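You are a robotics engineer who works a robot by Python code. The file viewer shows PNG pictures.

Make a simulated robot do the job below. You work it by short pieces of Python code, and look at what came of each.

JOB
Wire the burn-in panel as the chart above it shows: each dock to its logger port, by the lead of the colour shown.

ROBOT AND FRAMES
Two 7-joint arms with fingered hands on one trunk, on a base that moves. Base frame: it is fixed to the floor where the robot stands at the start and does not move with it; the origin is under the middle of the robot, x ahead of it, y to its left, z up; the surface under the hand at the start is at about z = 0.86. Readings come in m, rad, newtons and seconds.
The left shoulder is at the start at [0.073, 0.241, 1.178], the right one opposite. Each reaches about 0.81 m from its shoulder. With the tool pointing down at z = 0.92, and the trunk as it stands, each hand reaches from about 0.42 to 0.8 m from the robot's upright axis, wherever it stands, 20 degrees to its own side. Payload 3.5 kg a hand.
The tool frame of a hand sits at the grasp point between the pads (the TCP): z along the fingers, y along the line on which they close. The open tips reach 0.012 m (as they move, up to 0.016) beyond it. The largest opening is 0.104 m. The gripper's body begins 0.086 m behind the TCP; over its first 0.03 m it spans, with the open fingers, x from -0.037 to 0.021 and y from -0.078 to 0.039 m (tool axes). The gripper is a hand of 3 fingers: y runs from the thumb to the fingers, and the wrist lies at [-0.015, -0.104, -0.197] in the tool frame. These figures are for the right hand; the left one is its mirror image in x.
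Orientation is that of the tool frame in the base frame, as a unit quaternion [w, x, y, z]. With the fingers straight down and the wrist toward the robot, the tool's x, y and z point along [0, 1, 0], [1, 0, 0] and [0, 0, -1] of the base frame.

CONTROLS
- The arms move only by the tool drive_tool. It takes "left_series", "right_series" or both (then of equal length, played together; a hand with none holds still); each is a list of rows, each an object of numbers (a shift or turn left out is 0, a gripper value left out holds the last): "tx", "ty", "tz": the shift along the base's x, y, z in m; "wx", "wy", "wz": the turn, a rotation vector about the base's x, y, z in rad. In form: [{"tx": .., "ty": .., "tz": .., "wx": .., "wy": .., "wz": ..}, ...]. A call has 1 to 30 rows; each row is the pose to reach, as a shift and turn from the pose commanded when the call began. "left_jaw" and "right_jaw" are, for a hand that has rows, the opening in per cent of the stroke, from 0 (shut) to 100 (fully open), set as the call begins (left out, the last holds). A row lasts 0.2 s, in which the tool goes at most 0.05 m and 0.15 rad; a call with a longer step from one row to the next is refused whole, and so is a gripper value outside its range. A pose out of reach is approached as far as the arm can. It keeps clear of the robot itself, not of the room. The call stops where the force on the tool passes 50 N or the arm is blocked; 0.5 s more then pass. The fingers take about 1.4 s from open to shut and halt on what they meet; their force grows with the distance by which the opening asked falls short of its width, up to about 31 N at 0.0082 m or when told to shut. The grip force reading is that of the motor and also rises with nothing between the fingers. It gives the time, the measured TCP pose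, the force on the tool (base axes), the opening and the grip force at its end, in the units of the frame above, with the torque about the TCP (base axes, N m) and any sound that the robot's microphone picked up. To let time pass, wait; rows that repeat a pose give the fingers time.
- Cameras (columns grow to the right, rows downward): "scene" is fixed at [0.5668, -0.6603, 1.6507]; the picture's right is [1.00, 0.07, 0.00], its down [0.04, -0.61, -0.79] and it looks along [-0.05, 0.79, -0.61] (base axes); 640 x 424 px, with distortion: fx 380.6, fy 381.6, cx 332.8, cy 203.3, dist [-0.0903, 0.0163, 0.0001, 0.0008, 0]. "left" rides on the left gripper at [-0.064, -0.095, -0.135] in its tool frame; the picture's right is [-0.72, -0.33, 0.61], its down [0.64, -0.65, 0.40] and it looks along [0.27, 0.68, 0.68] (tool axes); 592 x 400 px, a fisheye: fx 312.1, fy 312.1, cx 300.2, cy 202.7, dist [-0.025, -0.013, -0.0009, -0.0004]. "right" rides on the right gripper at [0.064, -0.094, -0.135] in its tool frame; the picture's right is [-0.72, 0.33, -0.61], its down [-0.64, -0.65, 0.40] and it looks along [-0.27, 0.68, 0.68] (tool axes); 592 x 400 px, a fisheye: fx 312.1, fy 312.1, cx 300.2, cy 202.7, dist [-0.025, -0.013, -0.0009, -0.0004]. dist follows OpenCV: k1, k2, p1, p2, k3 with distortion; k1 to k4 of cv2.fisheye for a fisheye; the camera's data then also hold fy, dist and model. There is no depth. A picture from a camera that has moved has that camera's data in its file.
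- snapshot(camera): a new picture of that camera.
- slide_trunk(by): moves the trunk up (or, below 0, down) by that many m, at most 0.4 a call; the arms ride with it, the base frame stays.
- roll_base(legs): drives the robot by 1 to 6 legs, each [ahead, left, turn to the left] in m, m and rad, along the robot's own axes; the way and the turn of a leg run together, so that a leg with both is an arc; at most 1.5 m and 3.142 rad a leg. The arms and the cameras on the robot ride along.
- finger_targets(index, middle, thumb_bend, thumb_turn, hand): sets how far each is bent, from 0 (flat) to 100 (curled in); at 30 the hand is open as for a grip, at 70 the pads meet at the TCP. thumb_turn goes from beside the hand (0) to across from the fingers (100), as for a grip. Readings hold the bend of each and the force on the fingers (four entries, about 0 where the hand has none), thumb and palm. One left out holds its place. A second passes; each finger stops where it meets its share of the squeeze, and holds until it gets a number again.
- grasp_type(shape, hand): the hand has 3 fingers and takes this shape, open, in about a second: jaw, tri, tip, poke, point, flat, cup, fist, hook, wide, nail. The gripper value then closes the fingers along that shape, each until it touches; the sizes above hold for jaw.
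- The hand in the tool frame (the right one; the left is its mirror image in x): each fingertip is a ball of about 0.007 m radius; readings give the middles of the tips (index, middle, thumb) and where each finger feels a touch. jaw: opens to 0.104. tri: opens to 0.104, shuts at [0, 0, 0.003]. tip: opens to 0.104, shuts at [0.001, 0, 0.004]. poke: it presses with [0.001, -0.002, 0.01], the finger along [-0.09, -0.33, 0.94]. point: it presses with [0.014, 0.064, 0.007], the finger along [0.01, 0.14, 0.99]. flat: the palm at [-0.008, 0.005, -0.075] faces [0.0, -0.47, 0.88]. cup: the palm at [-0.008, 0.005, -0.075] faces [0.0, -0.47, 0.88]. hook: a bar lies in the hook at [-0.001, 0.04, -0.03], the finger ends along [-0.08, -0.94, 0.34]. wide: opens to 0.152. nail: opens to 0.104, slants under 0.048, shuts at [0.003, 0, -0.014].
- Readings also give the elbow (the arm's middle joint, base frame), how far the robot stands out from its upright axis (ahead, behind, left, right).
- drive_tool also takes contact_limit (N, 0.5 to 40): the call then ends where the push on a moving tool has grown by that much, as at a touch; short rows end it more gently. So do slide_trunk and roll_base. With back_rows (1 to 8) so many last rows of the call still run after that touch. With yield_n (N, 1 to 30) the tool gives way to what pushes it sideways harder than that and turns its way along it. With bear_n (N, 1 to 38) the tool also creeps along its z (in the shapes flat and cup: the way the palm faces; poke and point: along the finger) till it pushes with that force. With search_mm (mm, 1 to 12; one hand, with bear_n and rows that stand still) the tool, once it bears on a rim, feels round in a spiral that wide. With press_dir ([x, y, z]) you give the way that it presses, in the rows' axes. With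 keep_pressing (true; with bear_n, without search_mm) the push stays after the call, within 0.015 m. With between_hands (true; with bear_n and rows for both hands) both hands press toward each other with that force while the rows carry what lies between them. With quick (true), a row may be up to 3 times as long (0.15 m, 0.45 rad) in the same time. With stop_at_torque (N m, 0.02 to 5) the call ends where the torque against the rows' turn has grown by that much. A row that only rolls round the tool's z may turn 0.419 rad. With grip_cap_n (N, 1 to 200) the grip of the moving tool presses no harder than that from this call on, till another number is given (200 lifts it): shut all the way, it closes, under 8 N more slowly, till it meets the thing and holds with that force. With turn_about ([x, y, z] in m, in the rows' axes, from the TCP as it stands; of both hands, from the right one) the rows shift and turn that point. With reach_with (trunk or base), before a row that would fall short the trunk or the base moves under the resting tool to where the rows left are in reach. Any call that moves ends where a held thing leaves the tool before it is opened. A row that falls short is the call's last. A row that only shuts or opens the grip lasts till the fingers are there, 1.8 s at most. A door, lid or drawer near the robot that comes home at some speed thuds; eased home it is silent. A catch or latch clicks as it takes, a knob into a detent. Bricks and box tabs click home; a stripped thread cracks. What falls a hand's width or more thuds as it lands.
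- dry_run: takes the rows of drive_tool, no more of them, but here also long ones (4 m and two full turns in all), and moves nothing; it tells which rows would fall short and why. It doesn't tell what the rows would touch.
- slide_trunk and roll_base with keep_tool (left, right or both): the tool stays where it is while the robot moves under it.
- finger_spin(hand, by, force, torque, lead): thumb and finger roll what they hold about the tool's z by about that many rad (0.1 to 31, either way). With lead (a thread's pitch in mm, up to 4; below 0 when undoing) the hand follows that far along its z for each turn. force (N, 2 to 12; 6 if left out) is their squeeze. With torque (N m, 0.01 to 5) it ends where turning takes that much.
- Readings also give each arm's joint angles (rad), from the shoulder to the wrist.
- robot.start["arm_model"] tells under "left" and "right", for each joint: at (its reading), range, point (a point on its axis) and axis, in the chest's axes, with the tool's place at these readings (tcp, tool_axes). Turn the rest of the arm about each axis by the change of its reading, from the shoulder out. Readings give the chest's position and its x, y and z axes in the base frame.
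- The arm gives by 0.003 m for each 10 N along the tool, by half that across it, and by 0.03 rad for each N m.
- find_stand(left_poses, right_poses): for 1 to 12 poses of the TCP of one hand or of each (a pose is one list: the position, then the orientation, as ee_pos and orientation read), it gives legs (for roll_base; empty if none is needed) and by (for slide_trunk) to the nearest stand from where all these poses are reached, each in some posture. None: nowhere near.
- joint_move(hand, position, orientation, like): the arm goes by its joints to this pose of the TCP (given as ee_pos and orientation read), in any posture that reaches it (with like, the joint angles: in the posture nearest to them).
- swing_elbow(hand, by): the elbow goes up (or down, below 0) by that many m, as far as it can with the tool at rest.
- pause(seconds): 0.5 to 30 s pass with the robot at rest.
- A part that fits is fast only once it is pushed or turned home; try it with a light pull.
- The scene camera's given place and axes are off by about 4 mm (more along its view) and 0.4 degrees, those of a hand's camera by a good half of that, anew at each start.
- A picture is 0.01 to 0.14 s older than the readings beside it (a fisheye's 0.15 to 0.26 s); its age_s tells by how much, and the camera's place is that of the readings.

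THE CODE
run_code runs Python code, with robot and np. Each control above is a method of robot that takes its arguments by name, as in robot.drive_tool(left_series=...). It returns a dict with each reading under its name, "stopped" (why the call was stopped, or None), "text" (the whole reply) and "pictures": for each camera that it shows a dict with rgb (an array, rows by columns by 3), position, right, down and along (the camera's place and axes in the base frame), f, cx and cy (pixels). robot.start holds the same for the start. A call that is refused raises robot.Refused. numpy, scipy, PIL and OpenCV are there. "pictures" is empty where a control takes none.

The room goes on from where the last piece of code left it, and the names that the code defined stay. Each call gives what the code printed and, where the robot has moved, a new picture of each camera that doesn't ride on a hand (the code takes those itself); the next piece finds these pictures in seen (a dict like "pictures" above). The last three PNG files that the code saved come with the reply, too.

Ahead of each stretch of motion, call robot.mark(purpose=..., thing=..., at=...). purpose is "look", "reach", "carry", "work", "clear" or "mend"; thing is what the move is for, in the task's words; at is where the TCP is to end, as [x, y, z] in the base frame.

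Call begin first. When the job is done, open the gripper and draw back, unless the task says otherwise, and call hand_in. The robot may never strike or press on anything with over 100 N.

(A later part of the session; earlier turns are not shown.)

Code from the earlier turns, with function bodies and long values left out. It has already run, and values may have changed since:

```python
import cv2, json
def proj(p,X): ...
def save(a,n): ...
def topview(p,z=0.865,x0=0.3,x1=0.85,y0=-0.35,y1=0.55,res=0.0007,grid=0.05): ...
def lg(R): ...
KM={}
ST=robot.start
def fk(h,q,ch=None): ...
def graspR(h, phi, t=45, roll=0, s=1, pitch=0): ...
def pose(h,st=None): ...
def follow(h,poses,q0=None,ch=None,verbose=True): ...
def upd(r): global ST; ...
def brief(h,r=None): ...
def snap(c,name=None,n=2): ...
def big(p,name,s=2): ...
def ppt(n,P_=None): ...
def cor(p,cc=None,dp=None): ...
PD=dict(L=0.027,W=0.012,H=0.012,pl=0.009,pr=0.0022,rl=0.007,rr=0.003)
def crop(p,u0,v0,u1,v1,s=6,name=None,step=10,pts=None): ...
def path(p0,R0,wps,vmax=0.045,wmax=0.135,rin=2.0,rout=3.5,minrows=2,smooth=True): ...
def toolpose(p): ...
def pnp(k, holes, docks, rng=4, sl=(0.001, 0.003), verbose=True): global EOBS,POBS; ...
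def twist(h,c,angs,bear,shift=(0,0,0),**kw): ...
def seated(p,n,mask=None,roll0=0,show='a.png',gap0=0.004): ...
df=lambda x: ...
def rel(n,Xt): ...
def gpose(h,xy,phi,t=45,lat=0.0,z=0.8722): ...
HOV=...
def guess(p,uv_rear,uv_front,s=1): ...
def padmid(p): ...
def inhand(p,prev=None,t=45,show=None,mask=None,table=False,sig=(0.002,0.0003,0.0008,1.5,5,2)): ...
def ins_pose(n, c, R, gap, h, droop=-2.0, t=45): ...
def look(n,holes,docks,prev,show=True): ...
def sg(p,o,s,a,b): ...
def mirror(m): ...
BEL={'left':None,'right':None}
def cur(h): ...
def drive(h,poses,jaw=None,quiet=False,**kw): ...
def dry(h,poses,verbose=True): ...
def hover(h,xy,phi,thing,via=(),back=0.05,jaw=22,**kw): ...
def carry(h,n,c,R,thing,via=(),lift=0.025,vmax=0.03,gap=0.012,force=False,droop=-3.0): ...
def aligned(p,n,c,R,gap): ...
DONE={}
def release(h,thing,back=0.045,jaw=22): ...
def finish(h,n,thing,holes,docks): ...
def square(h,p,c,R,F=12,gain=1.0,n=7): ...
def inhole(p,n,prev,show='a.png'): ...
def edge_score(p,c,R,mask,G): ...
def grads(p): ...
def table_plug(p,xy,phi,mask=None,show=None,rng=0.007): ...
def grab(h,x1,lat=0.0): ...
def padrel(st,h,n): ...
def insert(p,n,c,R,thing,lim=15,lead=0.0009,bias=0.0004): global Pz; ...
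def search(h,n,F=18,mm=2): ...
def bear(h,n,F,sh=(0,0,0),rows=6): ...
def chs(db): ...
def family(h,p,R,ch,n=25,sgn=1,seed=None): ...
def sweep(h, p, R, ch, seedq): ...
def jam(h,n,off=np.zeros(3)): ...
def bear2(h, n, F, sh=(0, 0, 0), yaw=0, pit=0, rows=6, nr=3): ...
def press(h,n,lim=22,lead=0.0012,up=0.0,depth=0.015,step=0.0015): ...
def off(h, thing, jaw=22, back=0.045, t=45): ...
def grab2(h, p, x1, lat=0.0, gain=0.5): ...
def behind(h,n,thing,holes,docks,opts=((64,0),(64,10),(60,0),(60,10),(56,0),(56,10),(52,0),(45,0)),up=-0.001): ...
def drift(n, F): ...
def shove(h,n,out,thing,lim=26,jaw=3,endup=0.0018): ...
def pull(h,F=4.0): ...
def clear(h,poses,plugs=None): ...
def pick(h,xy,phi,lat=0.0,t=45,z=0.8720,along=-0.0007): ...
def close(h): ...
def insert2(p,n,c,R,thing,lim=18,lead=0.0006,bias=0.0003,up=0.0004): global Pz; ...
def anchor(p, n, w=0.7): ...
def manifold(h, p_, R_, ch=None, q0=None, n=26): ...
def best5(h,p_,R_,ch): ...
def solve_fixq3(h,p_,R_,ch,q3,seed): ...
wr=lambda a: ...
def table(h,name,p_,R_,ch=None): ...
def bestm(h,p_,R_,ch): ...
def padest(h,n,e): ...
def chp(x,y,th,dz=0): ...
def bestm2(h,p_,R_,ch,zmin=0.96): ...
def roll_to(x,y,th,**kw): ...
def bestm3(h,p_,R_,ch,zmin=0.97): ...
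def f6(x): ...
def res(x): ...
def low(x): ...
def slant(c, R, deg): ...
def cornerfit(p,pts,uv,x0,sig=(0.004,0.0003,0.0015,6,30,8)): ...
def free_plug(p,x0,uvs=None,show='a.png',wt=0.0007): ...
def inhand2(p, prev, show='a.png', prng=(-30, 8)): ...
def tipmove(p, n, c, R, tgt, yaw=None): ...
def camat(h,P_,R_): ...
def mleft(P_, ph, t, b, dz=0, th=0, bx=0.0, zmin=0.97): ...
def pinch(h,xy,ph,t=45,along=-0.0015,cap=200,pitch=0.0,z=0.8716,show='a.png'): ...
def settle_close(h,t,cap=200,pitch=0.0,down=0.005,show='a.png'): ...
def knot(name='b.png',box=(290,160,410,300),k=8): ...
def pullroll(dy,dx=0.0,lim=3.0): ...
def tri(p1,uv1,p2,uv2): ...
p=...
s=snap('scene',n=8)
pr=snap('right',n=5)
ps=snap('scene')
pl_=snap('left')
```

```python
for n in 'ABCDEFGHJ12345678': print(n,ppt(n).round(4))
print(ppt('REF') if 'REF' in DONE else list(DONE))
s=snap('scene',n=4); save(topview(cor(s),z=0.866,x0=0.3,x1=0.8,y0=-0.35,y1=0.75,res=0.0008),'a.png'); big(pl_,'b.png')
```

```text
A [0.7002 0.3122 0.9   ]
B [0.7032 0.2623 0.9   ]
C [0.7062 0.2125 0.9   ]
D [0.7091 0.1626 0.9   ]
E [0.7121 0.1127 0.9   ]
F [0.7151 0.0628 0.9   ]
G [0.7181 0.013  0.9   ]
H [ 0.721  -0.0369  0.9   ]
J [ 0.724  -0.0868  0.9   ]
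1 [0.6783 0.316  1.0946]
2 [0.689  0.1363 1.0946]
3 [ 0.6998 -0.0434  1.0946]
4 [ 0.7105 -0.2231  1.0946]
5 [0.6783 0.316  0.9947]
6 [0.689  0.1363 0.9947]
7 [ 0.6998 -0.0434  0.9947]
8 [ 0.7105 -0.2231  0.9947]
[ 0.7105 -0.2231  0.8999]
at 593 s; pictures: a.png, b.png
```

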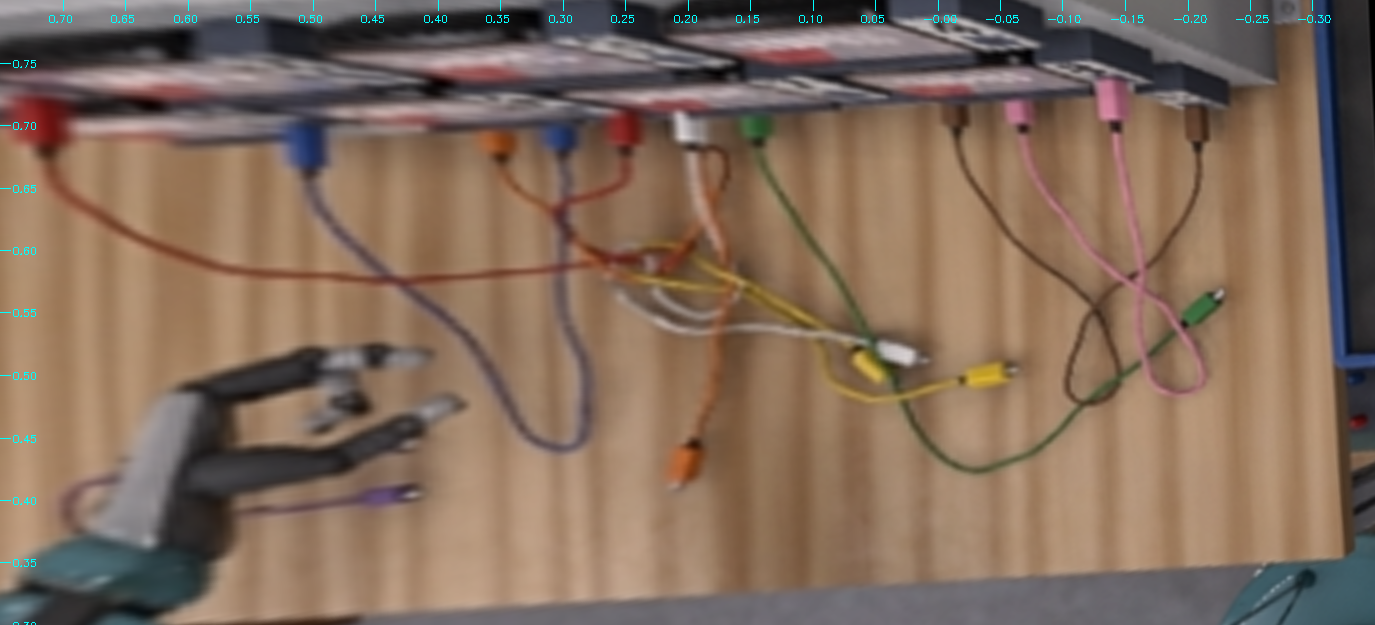

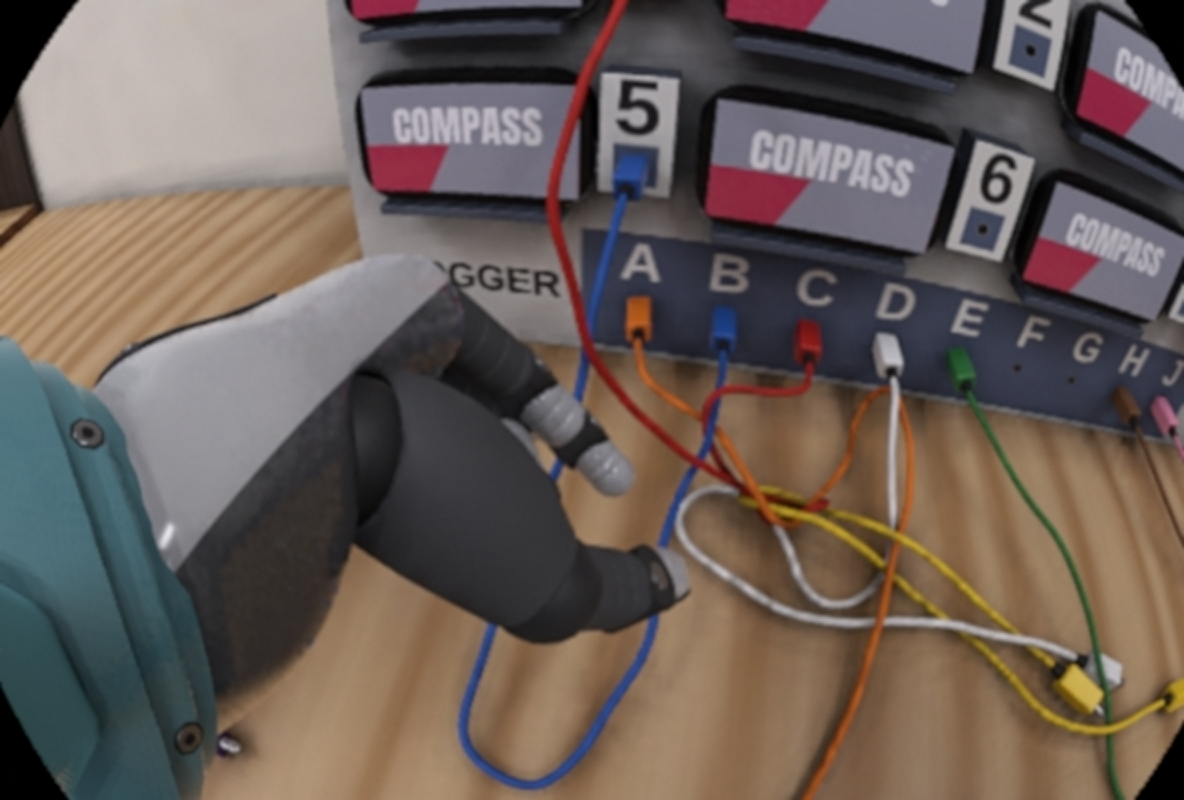

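```python
h='left'
def selfmotion(h,p_,R_,q0,ch=None,step=0.05,n=200):
    out={}
    lo,hi=KM[h]['rng'].T
    for sg in (1,-1):
        q=np.array(q0,float); prev=None; L=[]
        for k in range(n):
            pc,Rc,pts,axs=fk(h,q,ch); J=np.vstack([np.cross(axs,pc-pts).T,0.3*axs.T]); v=np.linalg.svd(J)[2][-1]
            if prev is None:
                if (fk(h,q+1e-3*v,ch)[2][3][2]-pts[3][2])*sg<0: v=-v
            elif v@prev<0: v=-v
            prev=v; q=q+step*v
            for it in range(3):
                pc,Rc,pts,axs=fk(h,q,ch); J=np.vstack([np.cross(axs,pc-pts).T,0.3*axs.T]); q=q+np.linalg.pinv(J)@np.r_[p_-pc,0.3*lg(R_@Rc.T)]
            m=np.min(np.minimum(q-lo,hi-q))
            if m<0: break
            L.append((q.copy(),fk(h,q,ch)[2][3],m))
        out[sg]=L
    return out
p0,R0=pose(h); o=selfmotion(h,p0,R0,ST['left_joint angles'])
for sg in o:
    print(sg,len(o[sg]))
    for q,e,m in o[sg][::8]+o[sg][-1:]: print('  ',q.round(2),e.round(2),round(m,2))
for b in (0.05,0.1,0.15,0.2):
    print('b',b)
    for nm,P_,ph,t in [('green',(0.555,0.062,0.872),-120,30),('white',(0.518,0.031,0.872),-107,45),('Y1',(0.508,0.054,0.872),-135,35),('Y1lay',(0.6,0.0,0.872),-70,35),('purple',(0.442,0.443,0.872),-84,50)]:
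        print('   ',nm,mleft(P_,ph,t,b))
```

```text
1 20
   [ 0.33  2.06 -0.45  2.23  0.68 -0.27  2.28] [0.11 0.43 1.23] 0.29
   [ 0.26  2.13 -0.44  2.23  0.43 -0.23  2.57] [0.12 0.42 1.25] 0.29
   [ 0.21  2.18 -0.44  2.23  0.17 -0.21  2.86] [0.12 0.41 1.27] 0.14
   [ 0.2   2.2  -0.44  2.23  0.07 -0.21  2.97] [0.13 0.41 1.27] 0.03
-1 76
   [ 0.35  2.03 -0.46  2.23  0.74 -0.29  2.2 ] [0.11 0.43 1.23] 0.29
   [ 0.5   1.92 -0.52  2.23  0.93 -0.39  1.94] [0.1  0.44 1.2 ] 0.29
   [ 0.75  1.82 -0.69  2.23  1.04 -0.5   1.76] [0.09 0.45 1.16] 0.29
   [ 1.04  1.76 -0.92  2.23  1.07 -0.58  1.67] [0.08 0.46 1.14] 0.29
   [ 1.34  1.73 -1.18  2.23  1.09 -0.64  1.62] [0.08 0.46 1.12] 0.29
   [ 1.63  1.72 -1.44  2.23  1.1  -0.68  1.58] [0.08 0.46 1.11] 0.29
   [ 1.92  1.72 -1.71  2.23  1.1  -0.72  1.55] [0.08 0.46 1.1 ] 0.29
   [ 2.22  1.73 -1.97  2.23  1.11 -0.77  1.52] [0.08 0.46 1.08] 0.29
   [ 2.51  1.76 -2.23  2.23  1.11 -0.82  1.48] [0.08 0.46 1.07] 0.29
   [ 2.81  1.82 -2.47  2.23  1.11 -0.91  1.42] [0.09 0.45 1.04] 0.1
   [ 2.92  1.86 -2.55  2.23  1.1  -0.96  1.39] [0.09 0.45 1.03] 0.02
b 0.05
    green 0.54 [ 1.65  0.6  -1.6   1.65 -1.63  0.67 -2.46] el [ 0.36 -0.44  1.07]
    white 0.63 [ 1.3   0.65 -1.3   1.88 -2.1   0.69 -1.93] el [ 0.33 -0.45  0.99]
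    Y1 0.14 [ 1.42  0.59 -1.3   1.64 -1.44  0.88 -2.86] el [ 0.35 -0.43  1.01]
    Y1lay 0.39 [ 1.85  0.26 -1.9   1.71 -2.48  1.04 -0.74] el [ 0.4  -0.34  1.11]
    purple -0.07 [ 2.62  1.98 -2.5   1.86 -1.07  0.79 -3.07] el [ 0.04 -0.57  1.01]
b 0.1
    green 0.67 [ 1.87  0.43 -1.9   1.59 -1.55  0.47 -2.31] el [ 0.38 -0.44  1.12]
    white 0.65 [ 1.3   0.49 -1.3   1.82 -2.21  0.74 -1.83] el [ 0.35 -0.46  0.98]
    Y1 0.23 [ 1.42  0.45 -1.3   1.58 -1.54  0.88 -2.77] el [ 0.36 -0.45  1.01]
    Y1lay 0.43 [ 1.85  0.09 -1.9   1.57 -2.43  1.05 -0.72] el [ 0.4  -0.34  1.11]
    purple 0.07 [ 2.5   1.91 -2.5   2.03 -1.15  0.59 -2.93] el [ 0.05 -0.63  1.03]
b 0.15
    green 0.72 [ 1.65  0.32 -1.6   1.5  -1.79  0.69 -2.25] el [ 0.39 -0.46  1.06]
    white 0.56 [ 1.3   0.34 -1.3   1.72 -2.3   0.79 -1.78] el [ 0.36 -0.46  0.97]
    Y1 0.30 [ 1.42  0.3  -1.3   1.49 -1.62  0.88 -2.7 ] el [ 0.38 -0.45  1.  ]
    Y1lay 0.33 [ 1.84 -0.07 -1.9   1.4  -2.38  1.04 -0.74] el [ 0.4  -0.34  1.11]
    purple 0.24 [ 2.01  1.73 -2.2   2.17 -1.2   0.28 -2.76] el [ 0.08 -0.69  1.08]
b 0.2
    green 0.56 [ 1.65  0.16 -1.6   1.37 -1.81  0.69 -2.21] el [ 0.4  -0.46  1.06]
    white 0.53 [ 1.54  0.21 -1.6   1.6  -2.33  0.62 -1.47] el [ 0.39 -0.47  1.03]
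    Y1 0.34 [ 1.43  0.15 -1.3   1.36 -1.68  0.88 -2.67] el [ 0.38 -0.46  1.  ]
    Y1lay 0.19 [ 1.6  -0.21 -1.6   1.18 -2.56  1.17 -0.99] el [ 0.38 -0.35  1.05]
    purple 0.23 [ 0.31  1.64 -0.6   2.28 -2.33  0.12 -1.55] el [ 0.12 -0.74  1.11]
at 593 s; pictures: none, as the robot has not moved
```

```python
robot.mark(purpose='mend',thing='green cord lying over the white and yellow plugs',at=[0.555,0.062,0.872])
r=upd(robot.swing_elbow(hand='left',by=-0.11)); BEL['left']=None; brief('left'); print(ST['left_elbow'])
if ST['left_joint angles'][0]>1.0:
    roll_to(-0.003,0.17,0,keep_tool='left'); brief('left'); print(ST['left_elbow'])
```

```text
t=594.5 stop=None p=[0.5035 0.2838 0.9621] F=[-0.1, -0.5, -0.4] T=[0.01, -0.01, 0.01] w=0.0236 g=0.1 ff=[0.1, 0.0, 0.0, 0.0, 0.0, 0.1]
   tips [[0.0002, 0.0197, 0.0048], [0.0088, -0.0038, -0.0487], [0.0, -0.0197, 0.0029]] q [1.216, 1.752, -1.072, 2.231, 1.1, -0.609, 1.628]
[0.0812, 0.456, 1.1292]
base [-0.0018, 0.1685, -0.003] None L [0.5012, 0.2845, 0.9609] R [0.3694, -0.301, 1.0108] []
t=600.1 stop=None p=[0.5012 0.2845 0.9609] F=[1.3, -0.2, 0.3] T=[0.02, 0.02, -0.01] w=0.0236 g=0.0 ff=[0.0, 0.0, 0.1, 0.0, 0.0, 0.0]
   tips [[0.0002, 0.0197, 0.0048], [0.0088, -0.0038, -0.0487], [0.0, -0.0197, 0.0029]] q [1.403, 0.846, -1.185, 2.464, 0.557, -1.592, 2.26]
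[0.3037, 0.6148, 1.0327]
at 600 s; pictures: scene
```

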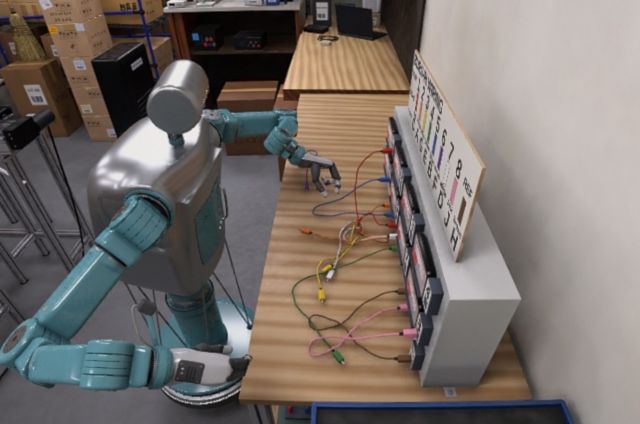

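```python
h='left'; pprev=snap(h); 
Rg=graspR(h,-120,30); G=np.array([0.557,0.063,0.872]); Hv=G-0.055*Rg[:,2]; p0,R0=cur(h)
pa=path(p0,R0,[(np.array([0.535,0.18,0.965]),graspR(h,-95,35)),(Hv,Rg)],vmax=0.035); print(len(pa),clear(h,pa)); follow(h,pa+[(G,Rg)]); r=dry(h,pa+[(G,Rg)])
if 'every row' in r['text']:
    robot.mark(purpose='mend',thing='green cord lying over the white plug',at=G.tolist()); drive(h,pa,jaw=20); p=snap(h,n=3); big(p,'a.png'); print(p['name'])
```

```text
12 (0.0507, 11, 5, 'panel')
  max err 0.0000 min margin 0.05 end q [ 1.42  0.23 -1.26  1.44  1.16 -0.92  0.78] elbow [0.379 0.45  1.003]
every row is in reach
t=602.7 stop=None p=[0.5714 0.0835 0.9205] F=[0.1, -0.2, -0.5] T=[-0.02, 0.01, 0.02] w=0.0182 g=0.0 ff=[0.0, 0.0, 0.1, 0.1, 0.1, 0.0]
   tips [[0.0, 0.0168, 0.0041], [0.0095, -0.0049, -0.0473], [-0.0003, -0.0178, 0.0029]] q [1.564, 0.288, -1.3, 1.436, 1.339, -0.932, 0.747]
    left joints allow a turn about the tool's z of: [1.222, -1.745]
L238
at 603 s; pictures: scene, a.png
```

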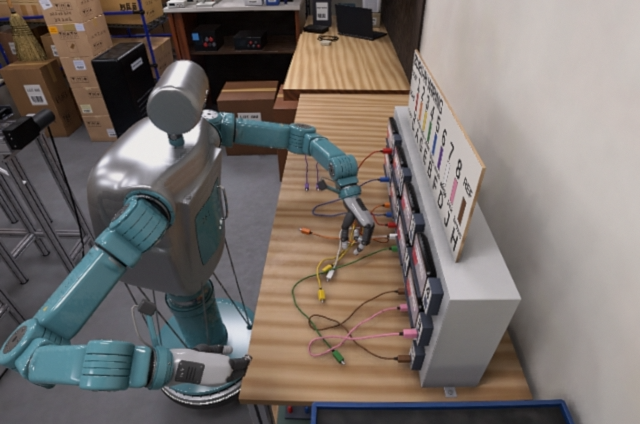

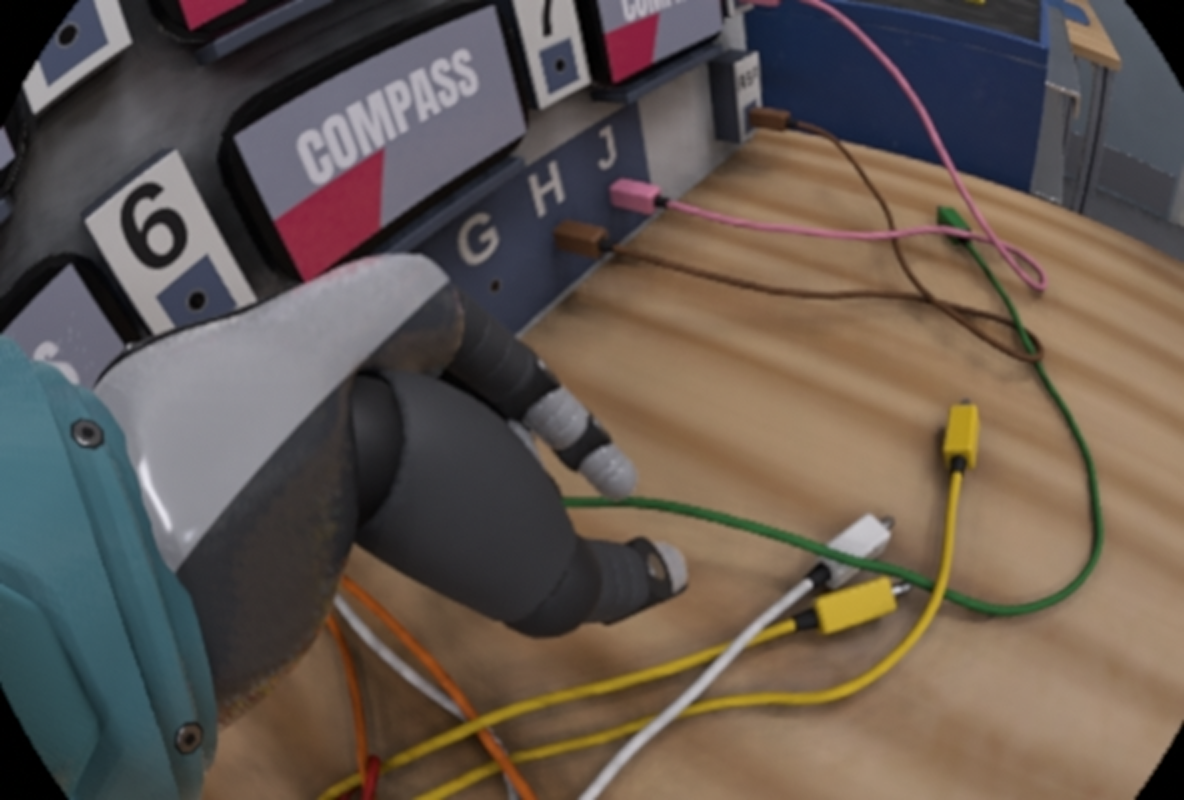

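```python
pnp(p['name'],['6','7','G'],['6','7'],rng=5,sl=(0.002,0.005))
crop(p,350,220,510,360,8,'a.png'); crop(p,440,80,560,200,10,'b.png')
save(topview(cor(p),z=0.868,x0=0.40,x1=0.65,y0=-0.08,y1=0.20,res=0.00025,grid=0.02),'c.png')
```

```text
pnp L238 holes [('6', [0.1, 0.2]), ('7', [-0.1, 0.1]), ('G', [0.1, 0.1])] edges 29 rms 0.55 slack [-0.7  1.  -1.7 -2.8 -5.4 -6.8]
at 603 s; pictures: a.png, b.png, c.png
```

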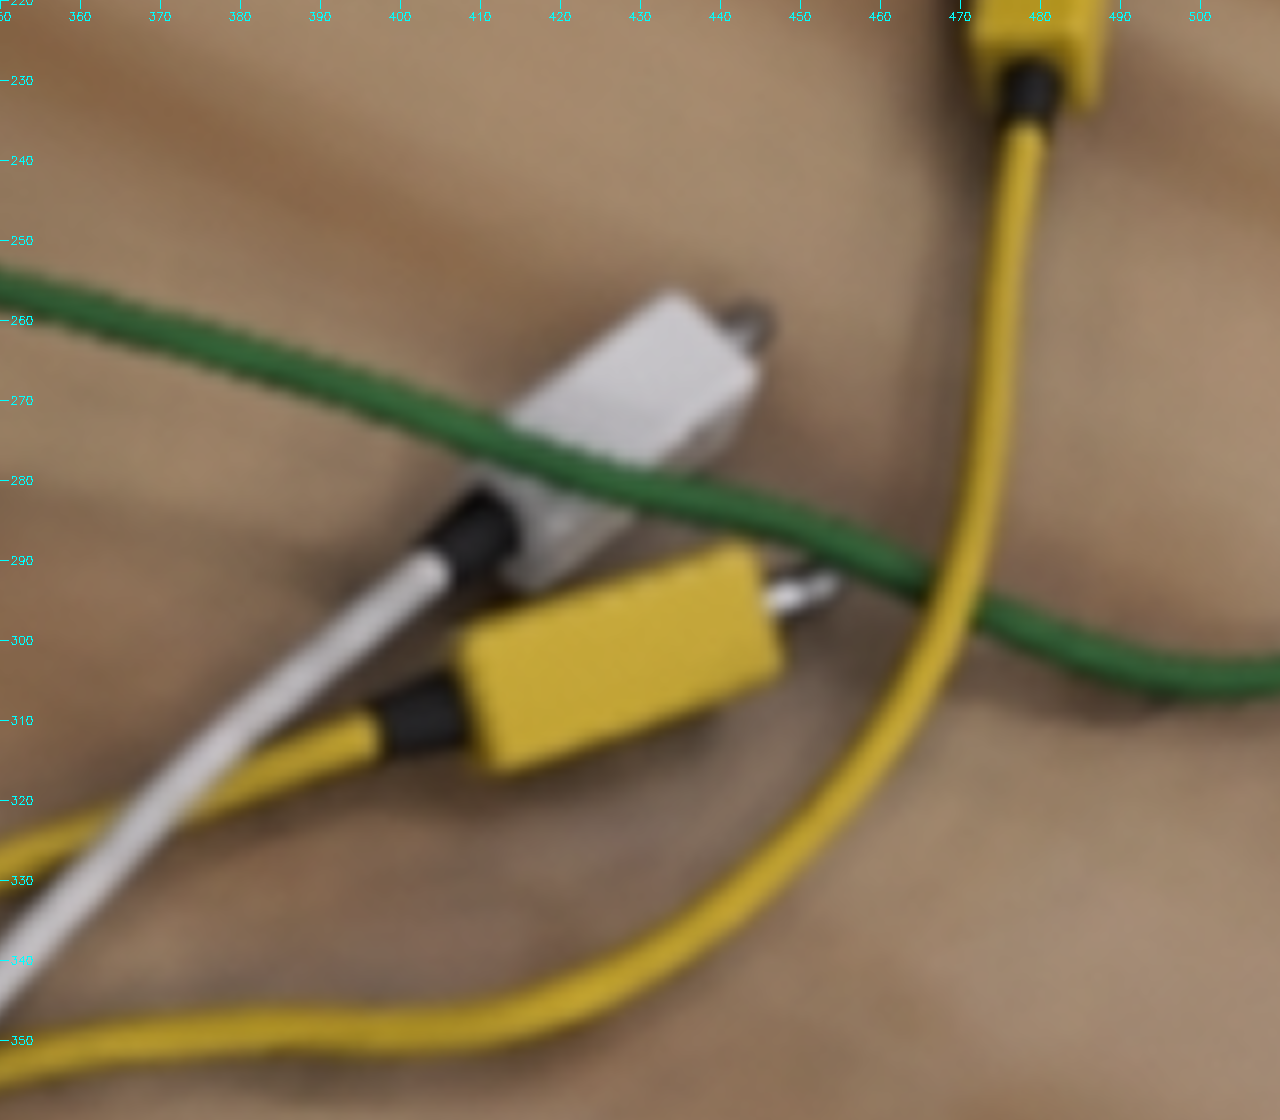

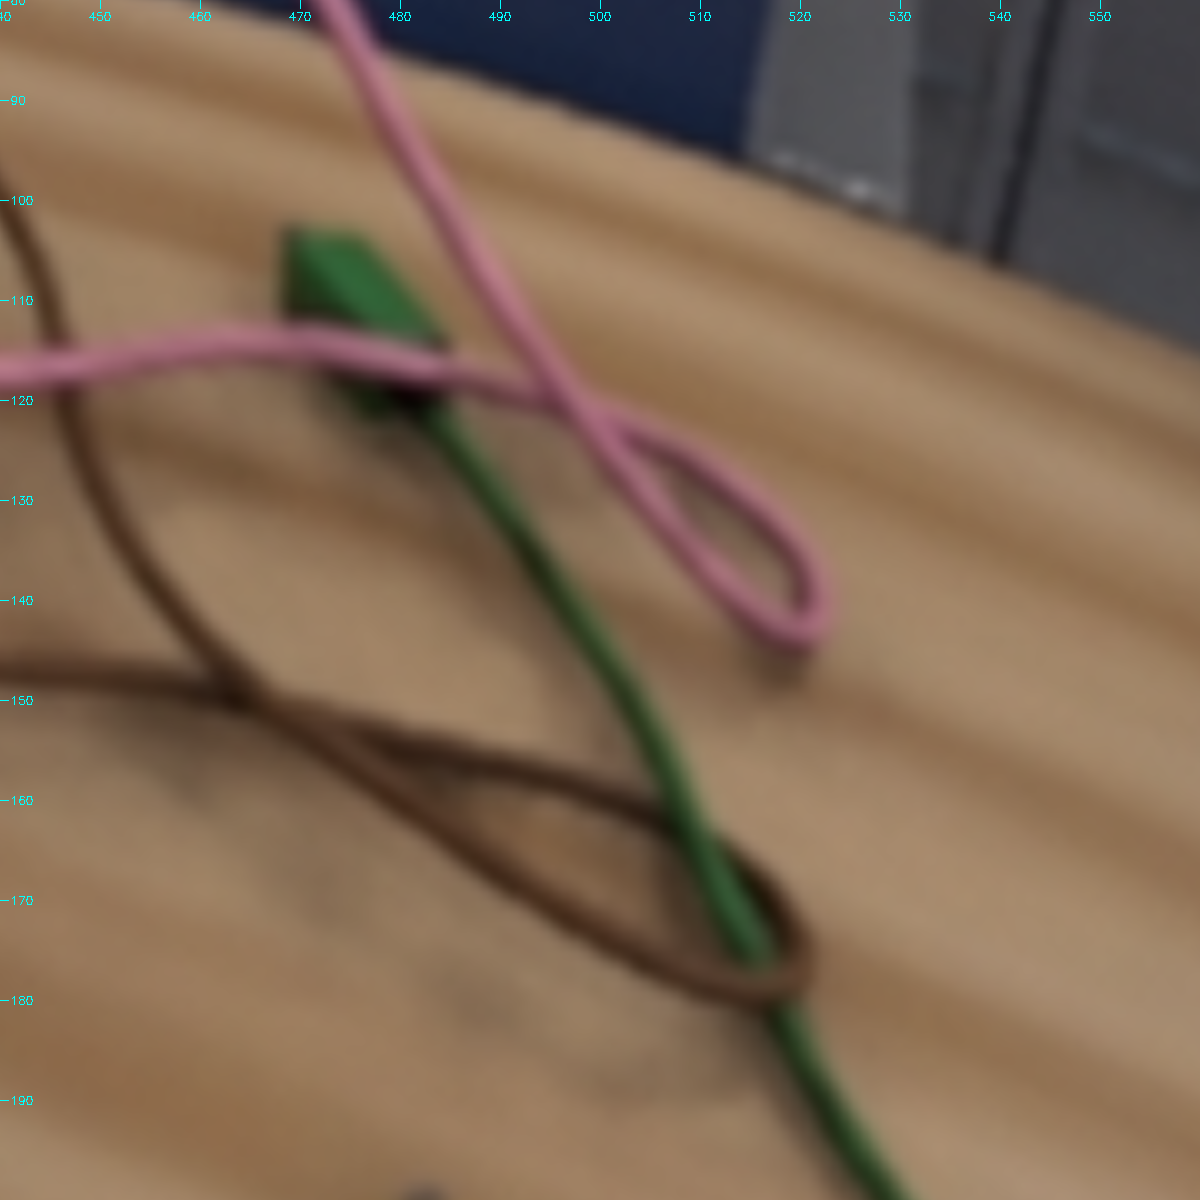

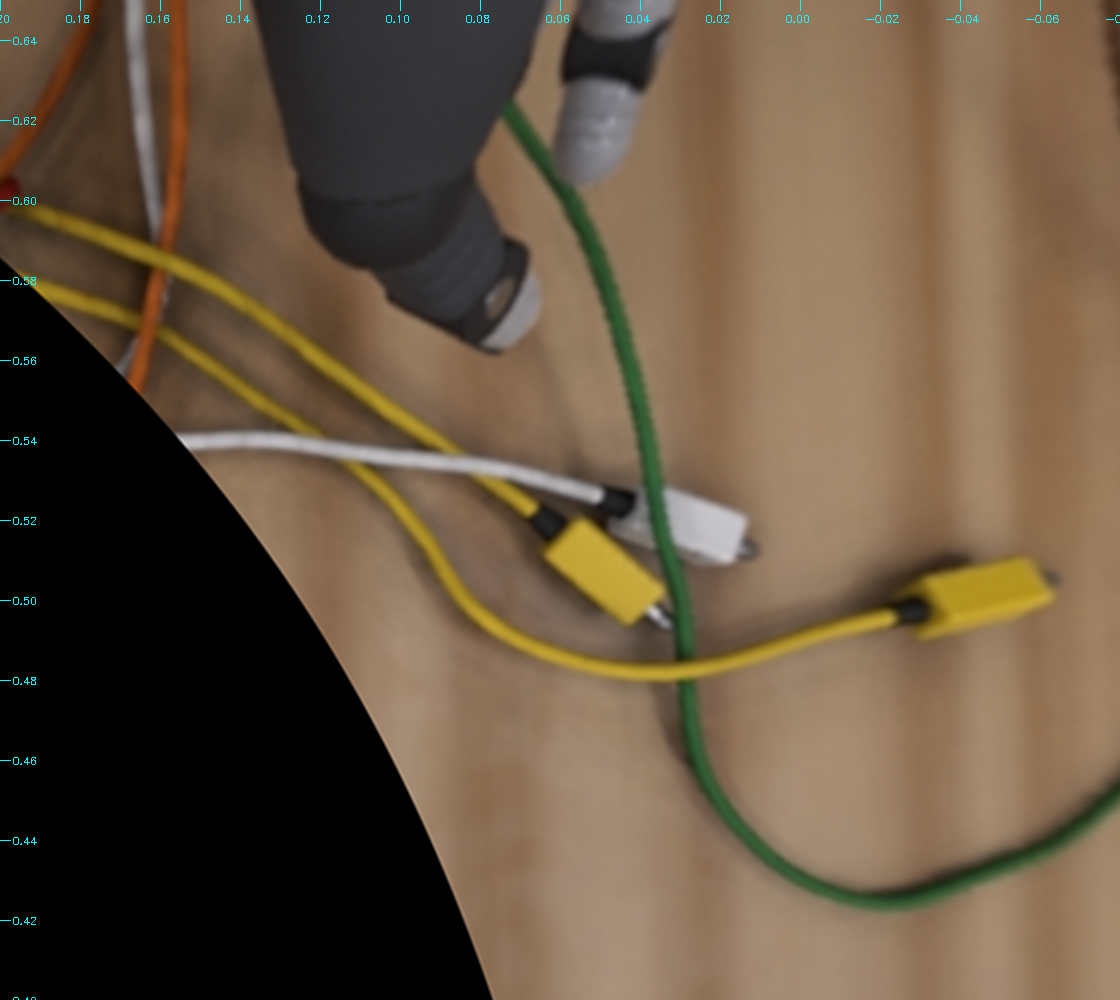

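```python
s=snap('scene',n=4)
def greeny(pic,z,x,y0=0.0,y1=0.12):
    ys=np.arange(y0,y1,0.0003); X=np.c_[np.full_like(ys,x),ys,np.full_like(ys,z)]; uv=proj(pic,X).astype(np.float32)
    c=cv2.remap(pic['rgb'].astype(np.float32),uv[None,:,0],uv[None,:,1],cv2.INTER_LINEAR)[0]; g=(c[:,1]-c[:,0])/(c.sum(1)+1); g=np.maximum(g-(np.median(g)+0.5*(g.max()-np.median(g))),0)
    return (g*ys).sum()/g.sum()
for x in (0.47,0.50,0.52,0.535,0.55,0.57,0.59):
    print(x,[(z,round(greeny(cor(s),z,x),4),round(greeny(cor(p),z,x),4)) for z in (0.864,0.870,0.876,0.882)])
xw,_=table_plug(p,(0.519,0.030),-107,show='a.png'); xy1,_=table_plug(p,(0.508,0.052),-135,show='b.png')
```

```text
0.47 [(0.864, np.float64(0.0285), np.float64(0.0253)), (0.87, np.float64(0.0229), np.float64(0.0288)), (0.876, np.float64(0.0173), np.float64(0.0323)), (0.882, np.float64(0.0118), np.float64(0.0357))]
0.5 [(0.864, np.float64(0.0394), np.float64(0.0276)), (0.87, np.float64(0.0337), np.float64(0.0311)), (0.876, np.float64(0.028), np.float64(0.0346)), (0.882, np.float64(0.0223), np.float64(0.0381))]
0.52 [(0.864, np.float64(0.0415), np.float64(0.0332)), (0.87, np.float64(0.0357), np.float64(0.0367)), (0.876, np.float64(0.0299), np.float64(0.0401)), (0.882, np.float64(0.0242), np.float64(0.0435))]
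0.535 [(0.864, np.float64(0.0604), np.float64(0.0353)), (0.87, np.float64(0.0547), np.float64(0.0388)), (0.876, np.float64(0.049), np.float64(0.0422)), (0.882, np.float64(0.0434), np.float64(0.0457))]
0.55 [(0.864, np.float64(0.0679), np.float64(0.0383)), (0.87, np.float64(0.0622), np.float64(0.0418)), (0.876, np.float64(0.0565), np.float64(0.0453)), (0.882, np.float64(0.0595), np.float64(0.0489))]
0.57 [(0.864, np.float64(0.0802), np.float64(0.0434)), (0.87, np.float64(0.0746), np.float64(0.0471)), (0.876, np.float64(0.0689), np.float64(0.0506)), (0.882, np.float64(0.0632), np.float64(0.0544))]
0.59 [(0.864, np.float64(0.094), np.float64(0.0501)), (0.87, np.float64(0.1068), np.float64(0.0541)), (0.876, np.float64(0.1102), np.float64(0.0582)), (0.882, np.float64(0.107), np.float64(0.0624))]
plug centre [0.5191 0.0308] phi,roll,pitch [-109.3    0.3    0. ] score 0.79 rms 0.94 n 40
plug centre [0.508  0.0507] phi,roll,pitch [-130.4   16.    -0.5] score 0.86 rms 0.94 n 38
at 603 s; pictures: a.png, b.png
```

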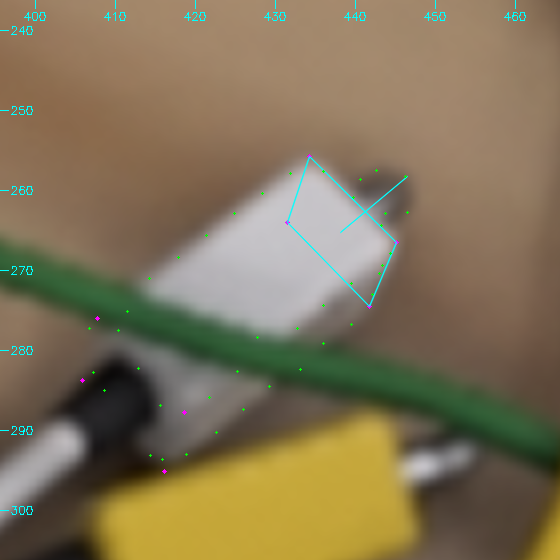

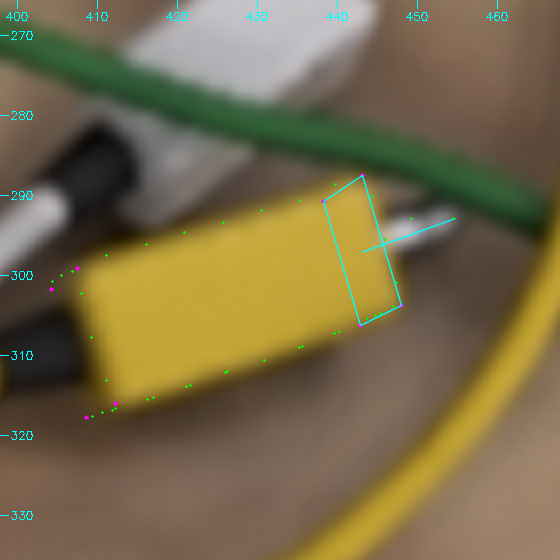

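```python
pnp(pl_['name'],['6','2','F','G'],['5','6'],rng=5,sl=(0.002,0.005))
def cordx(pic,z,y,x0,x1,score):
    xs=np.arange(x0,x1,0.0003); X=np.c_[xs,np.full_like(xs,y),np.full_like(xs,z)]; uv=proj(pic,X).astype(np.float32)
    c=cv2.remap(pic['rgb'].astype(np.float32),uv[None,:,0],uv[None,:,1],cv2.INTER_LINEAR)[0]; g=score(c); g=np.maximum(g-(np.median(g)+0.5*(g.max()-np.median(g))),0)
    return float((g*xs).sum()/g.sum())
wsc=lambda c:c[:,2]-0.55*c[:,0]
for y in (0.06,0.075,0.10,0.13,0.14,0.15):
    print(y,[(z,round(cordx(cor(s),z,y,0.515,0.555,wsc),4),round(cordx(cor(p),z,y,0.515,0.555,wsc),4),round(cordx(cor(pl_),z,y,0.515,0.555,wsc),4)) for z in (0.866,0.872,0.878)])
save(np.vstack([topview(cor(q),z=0.872,x0=0.48,x1=0.62,y0=0.0,y1=0.28,res=0.0003,grid=0.02) for q in (p,pl_,s)]),'a.png')
```

```text
pnp L234 holes [('6', [-0.1, 0.0]), ('2', [-0.2, 0.1]), ('F', [-0.0, 0.0]), ('G', [0.1, -0.0])] edges 37 rms 0.42 slack [ 1.3  0.1 -1.2  0.5  4.3  5.9]
0.06 [(0.866, 0.5273, 0.5293, 0.5331), (0.872, 0.5288, 0.5277, 0.528), (0.878, 0.5304, 0.5259, 0.5229)]
0.075 [(0.866, 0.5303, 0.5333, 0.537), (0.872, 0.531, 0.5318, 0.5325), (0.878, 0.5322, 0.5301, 0.5277)]
0.1 [(0.866, 0.533, 0.536, 0.5391), (0.872, 0.5338, 0.5346, 0.5352), (0.878, 0.5347, 0.5333, 0.5311)]
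0.13 [(0.866, 0.5371, 0.5402, 0.543), (0.872, 0.5479, 0.5389, 0.5393), (0.878, 0.5506, 0.5375, 0.5355)]
0.14 [(0.866, 0.5511, 0.5406, 0.5429), (0.872, 0.5503, 0.5392, 0.5393), (0.878, 0.5503, 0.5379, 0.5357)]
0.15 [(0.866, 0.5502, 0.5401, 0.5421), (0.872, 0.5497, 0.5387, 0.5387), (0.878, 0.5483, 0.5374, 0.5355)]
at 603 s; pictures: a.png
```

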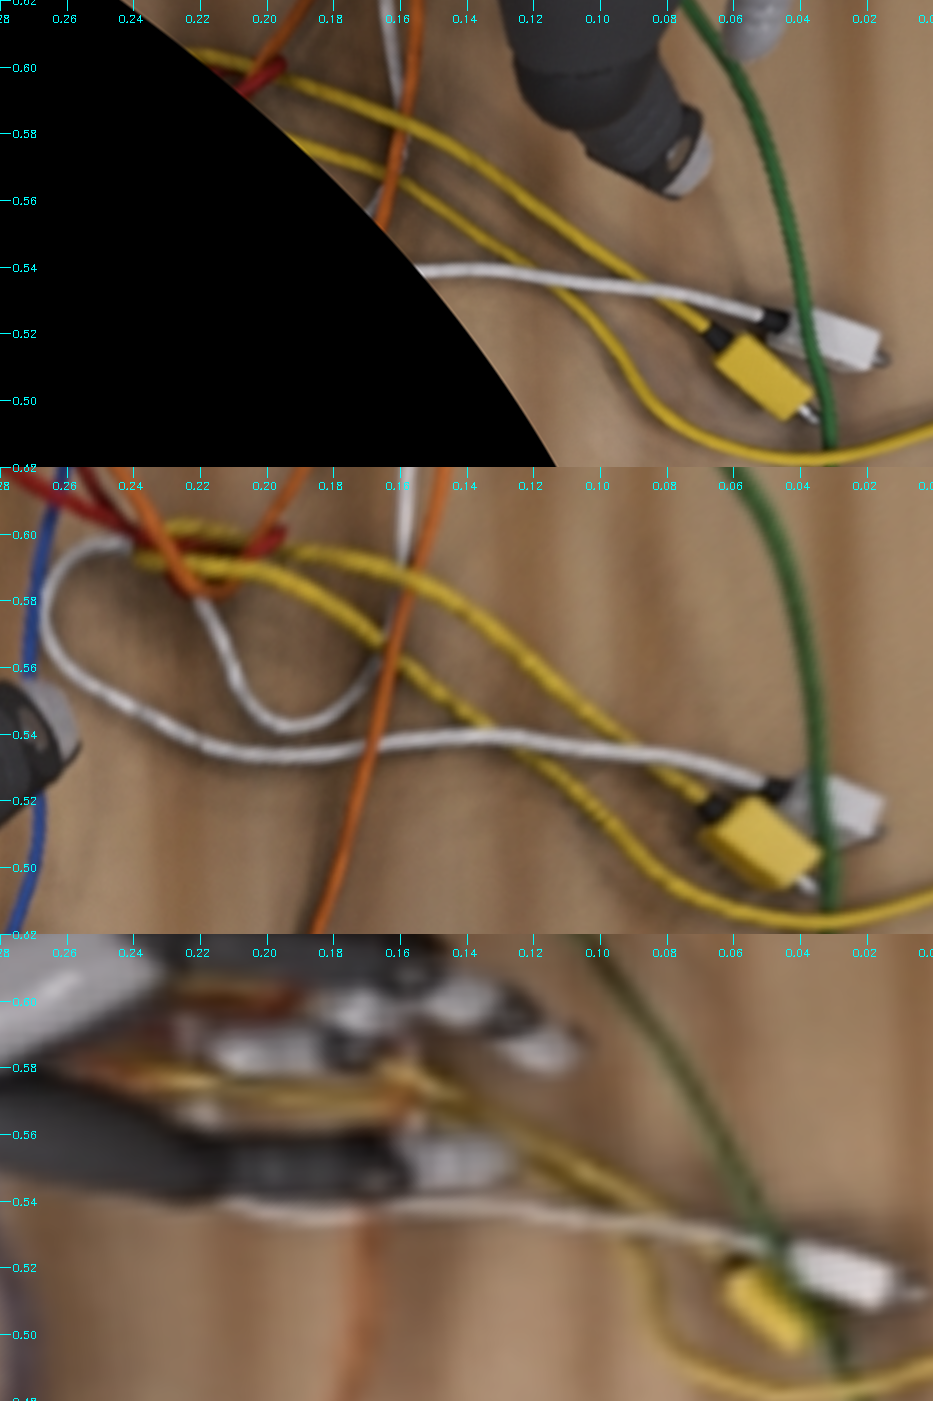

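```python
tp,tR=toolpose(cor(p)); e_=tp-cur(h)[0]; print('vision - command mm',(e_*1e3).round(1),(tp-pose(h)[0]).round(4))
G,Rg=gpose(h,(0.5348,0.106),-95,35,z=0.8765); G=G-0.5*np.r_[e_[:2],0]; p0,R0=cur(h)
pa=path(p0,R0,[(G+[0.003,0.008,0.025],Rg),(G,Rg)],vmax=0.012,wmax=0.12); print(len(pa)); r=dry(h,pa)
robot.mark(purpose='mend',thing='white cord, to draw its plug from under the green cord',at=G.tolist()); drive(h,pa,jaw=17); p2=snap(h,n=3); big(p2,'a.png'); crop(p2,270,200,390,320,8,'b.png')
```

```text
vision - command mm [ 0.2 -0.7  0.6] [-0.0004  0.0026 -0.0002]
10
every row is in reach
t=605.0 stop=None p=[0.5369 0.1065 0.8748] F=[0.2, 0.2, 0.8] T=[0.01, 0.0, 0.0] w=0.0167 g=0.1 ff=[0.0, 0.0, 0.0, 0.0, 0.1, 0.0]
   tips [[0.0001, 0.0157, 0.0048], [0.0095, -0.0049, -0.0473], [0.0002, -0.0172, 0.002]] q [1.396, 0.426, -1.354, 1.861, 0.689, -1.035, 1.609]
    left joints allow a turn about the tool's z of: [0.698, -2.443]
at 605 s; pictures: scene, a.png, b.png
```

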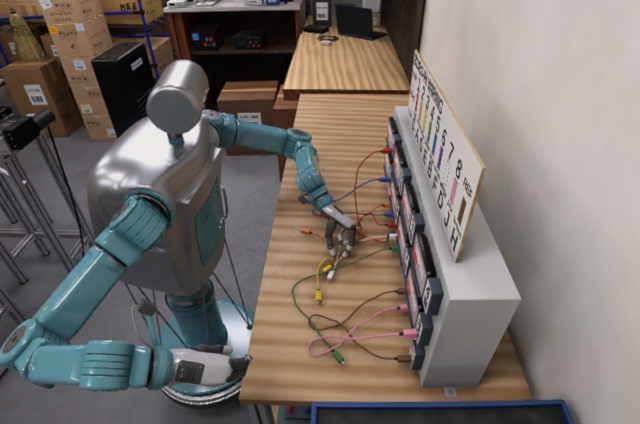

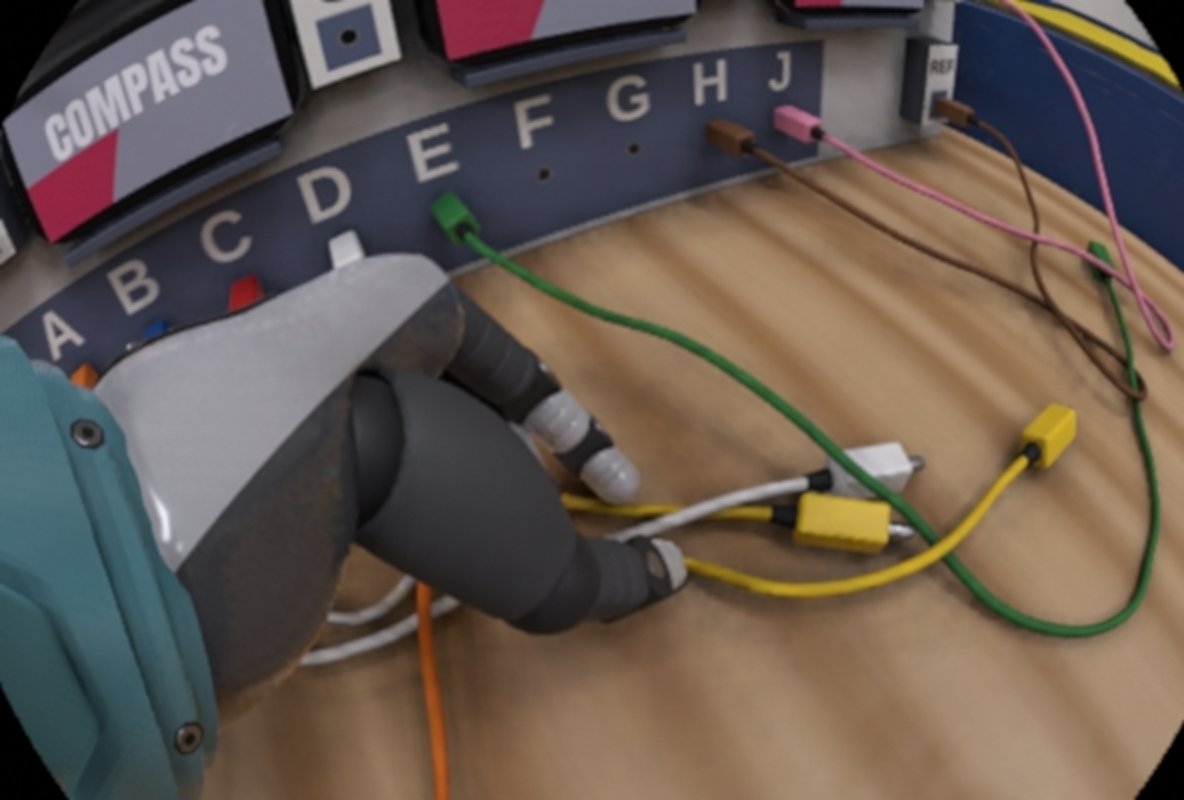

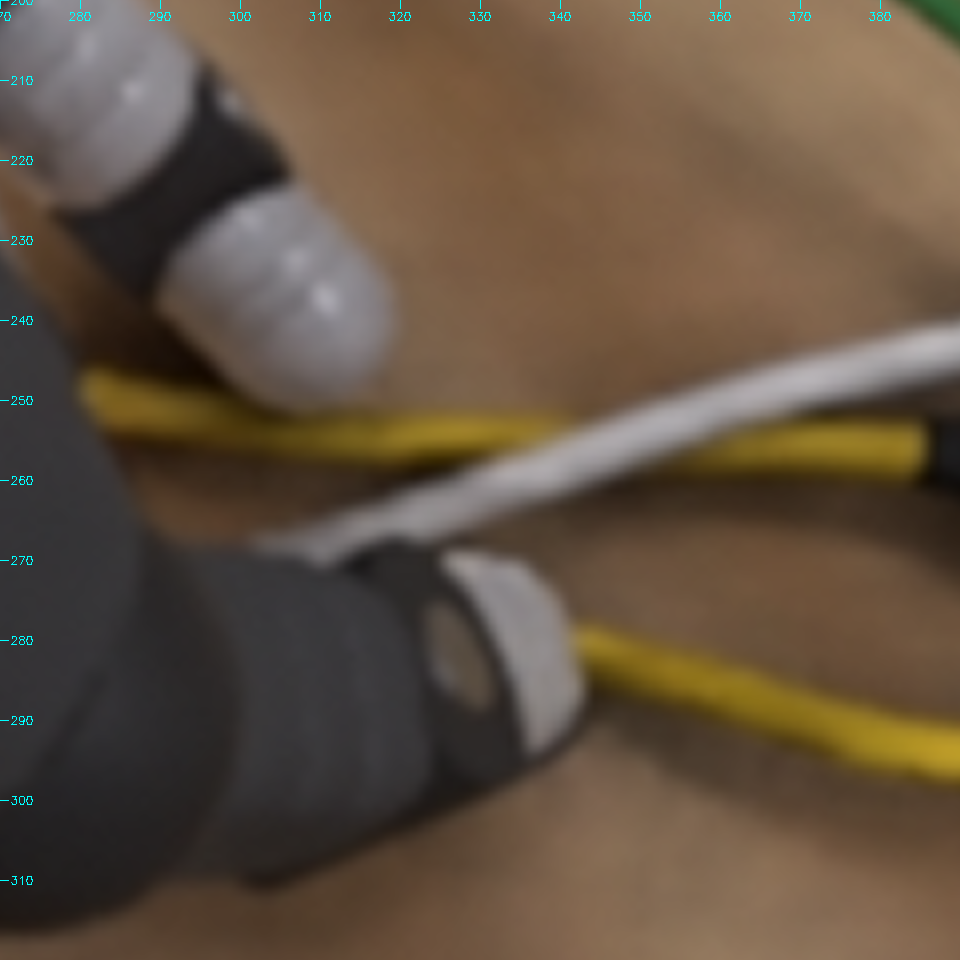

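```python
r=upd(robot.drive_tool(left_series=[dict(tz=0.0025)]*4,left_jaw=1,grip_cap_n=200)); BEL[h]=None; brief(h); p2=snap(h,n=3); crop(p2,270,200,450,320,6,'a.png')
```

```text
t=606.5 stop=None p=[0.5374 0.1067 0.8786] F=[0.1, -1.3, 0.3] T=[0.03, -0.04, 0.03] w=0.0001 g=30.6 ff=[0.0, 0.0, 0.0, 0.0, 0.0, 0.0]
   tips [[-0.0037, 0.0007, 0.0033], [0.0088, -0.004, -0.0478], [0.0007, -0.0037, 0.0036]] q [1.4, 0.426, -1.351, 1.862, 0.695, -1.04, 1.607]
    left_mean force: [0.33, 0.02, 0.2] | right_mean force: [0.01, -0.08, -0.2] | left joints allow a turn about the tool's z of: [0.698, -2.443]
at 609 s; pictures: scene, a.png
```

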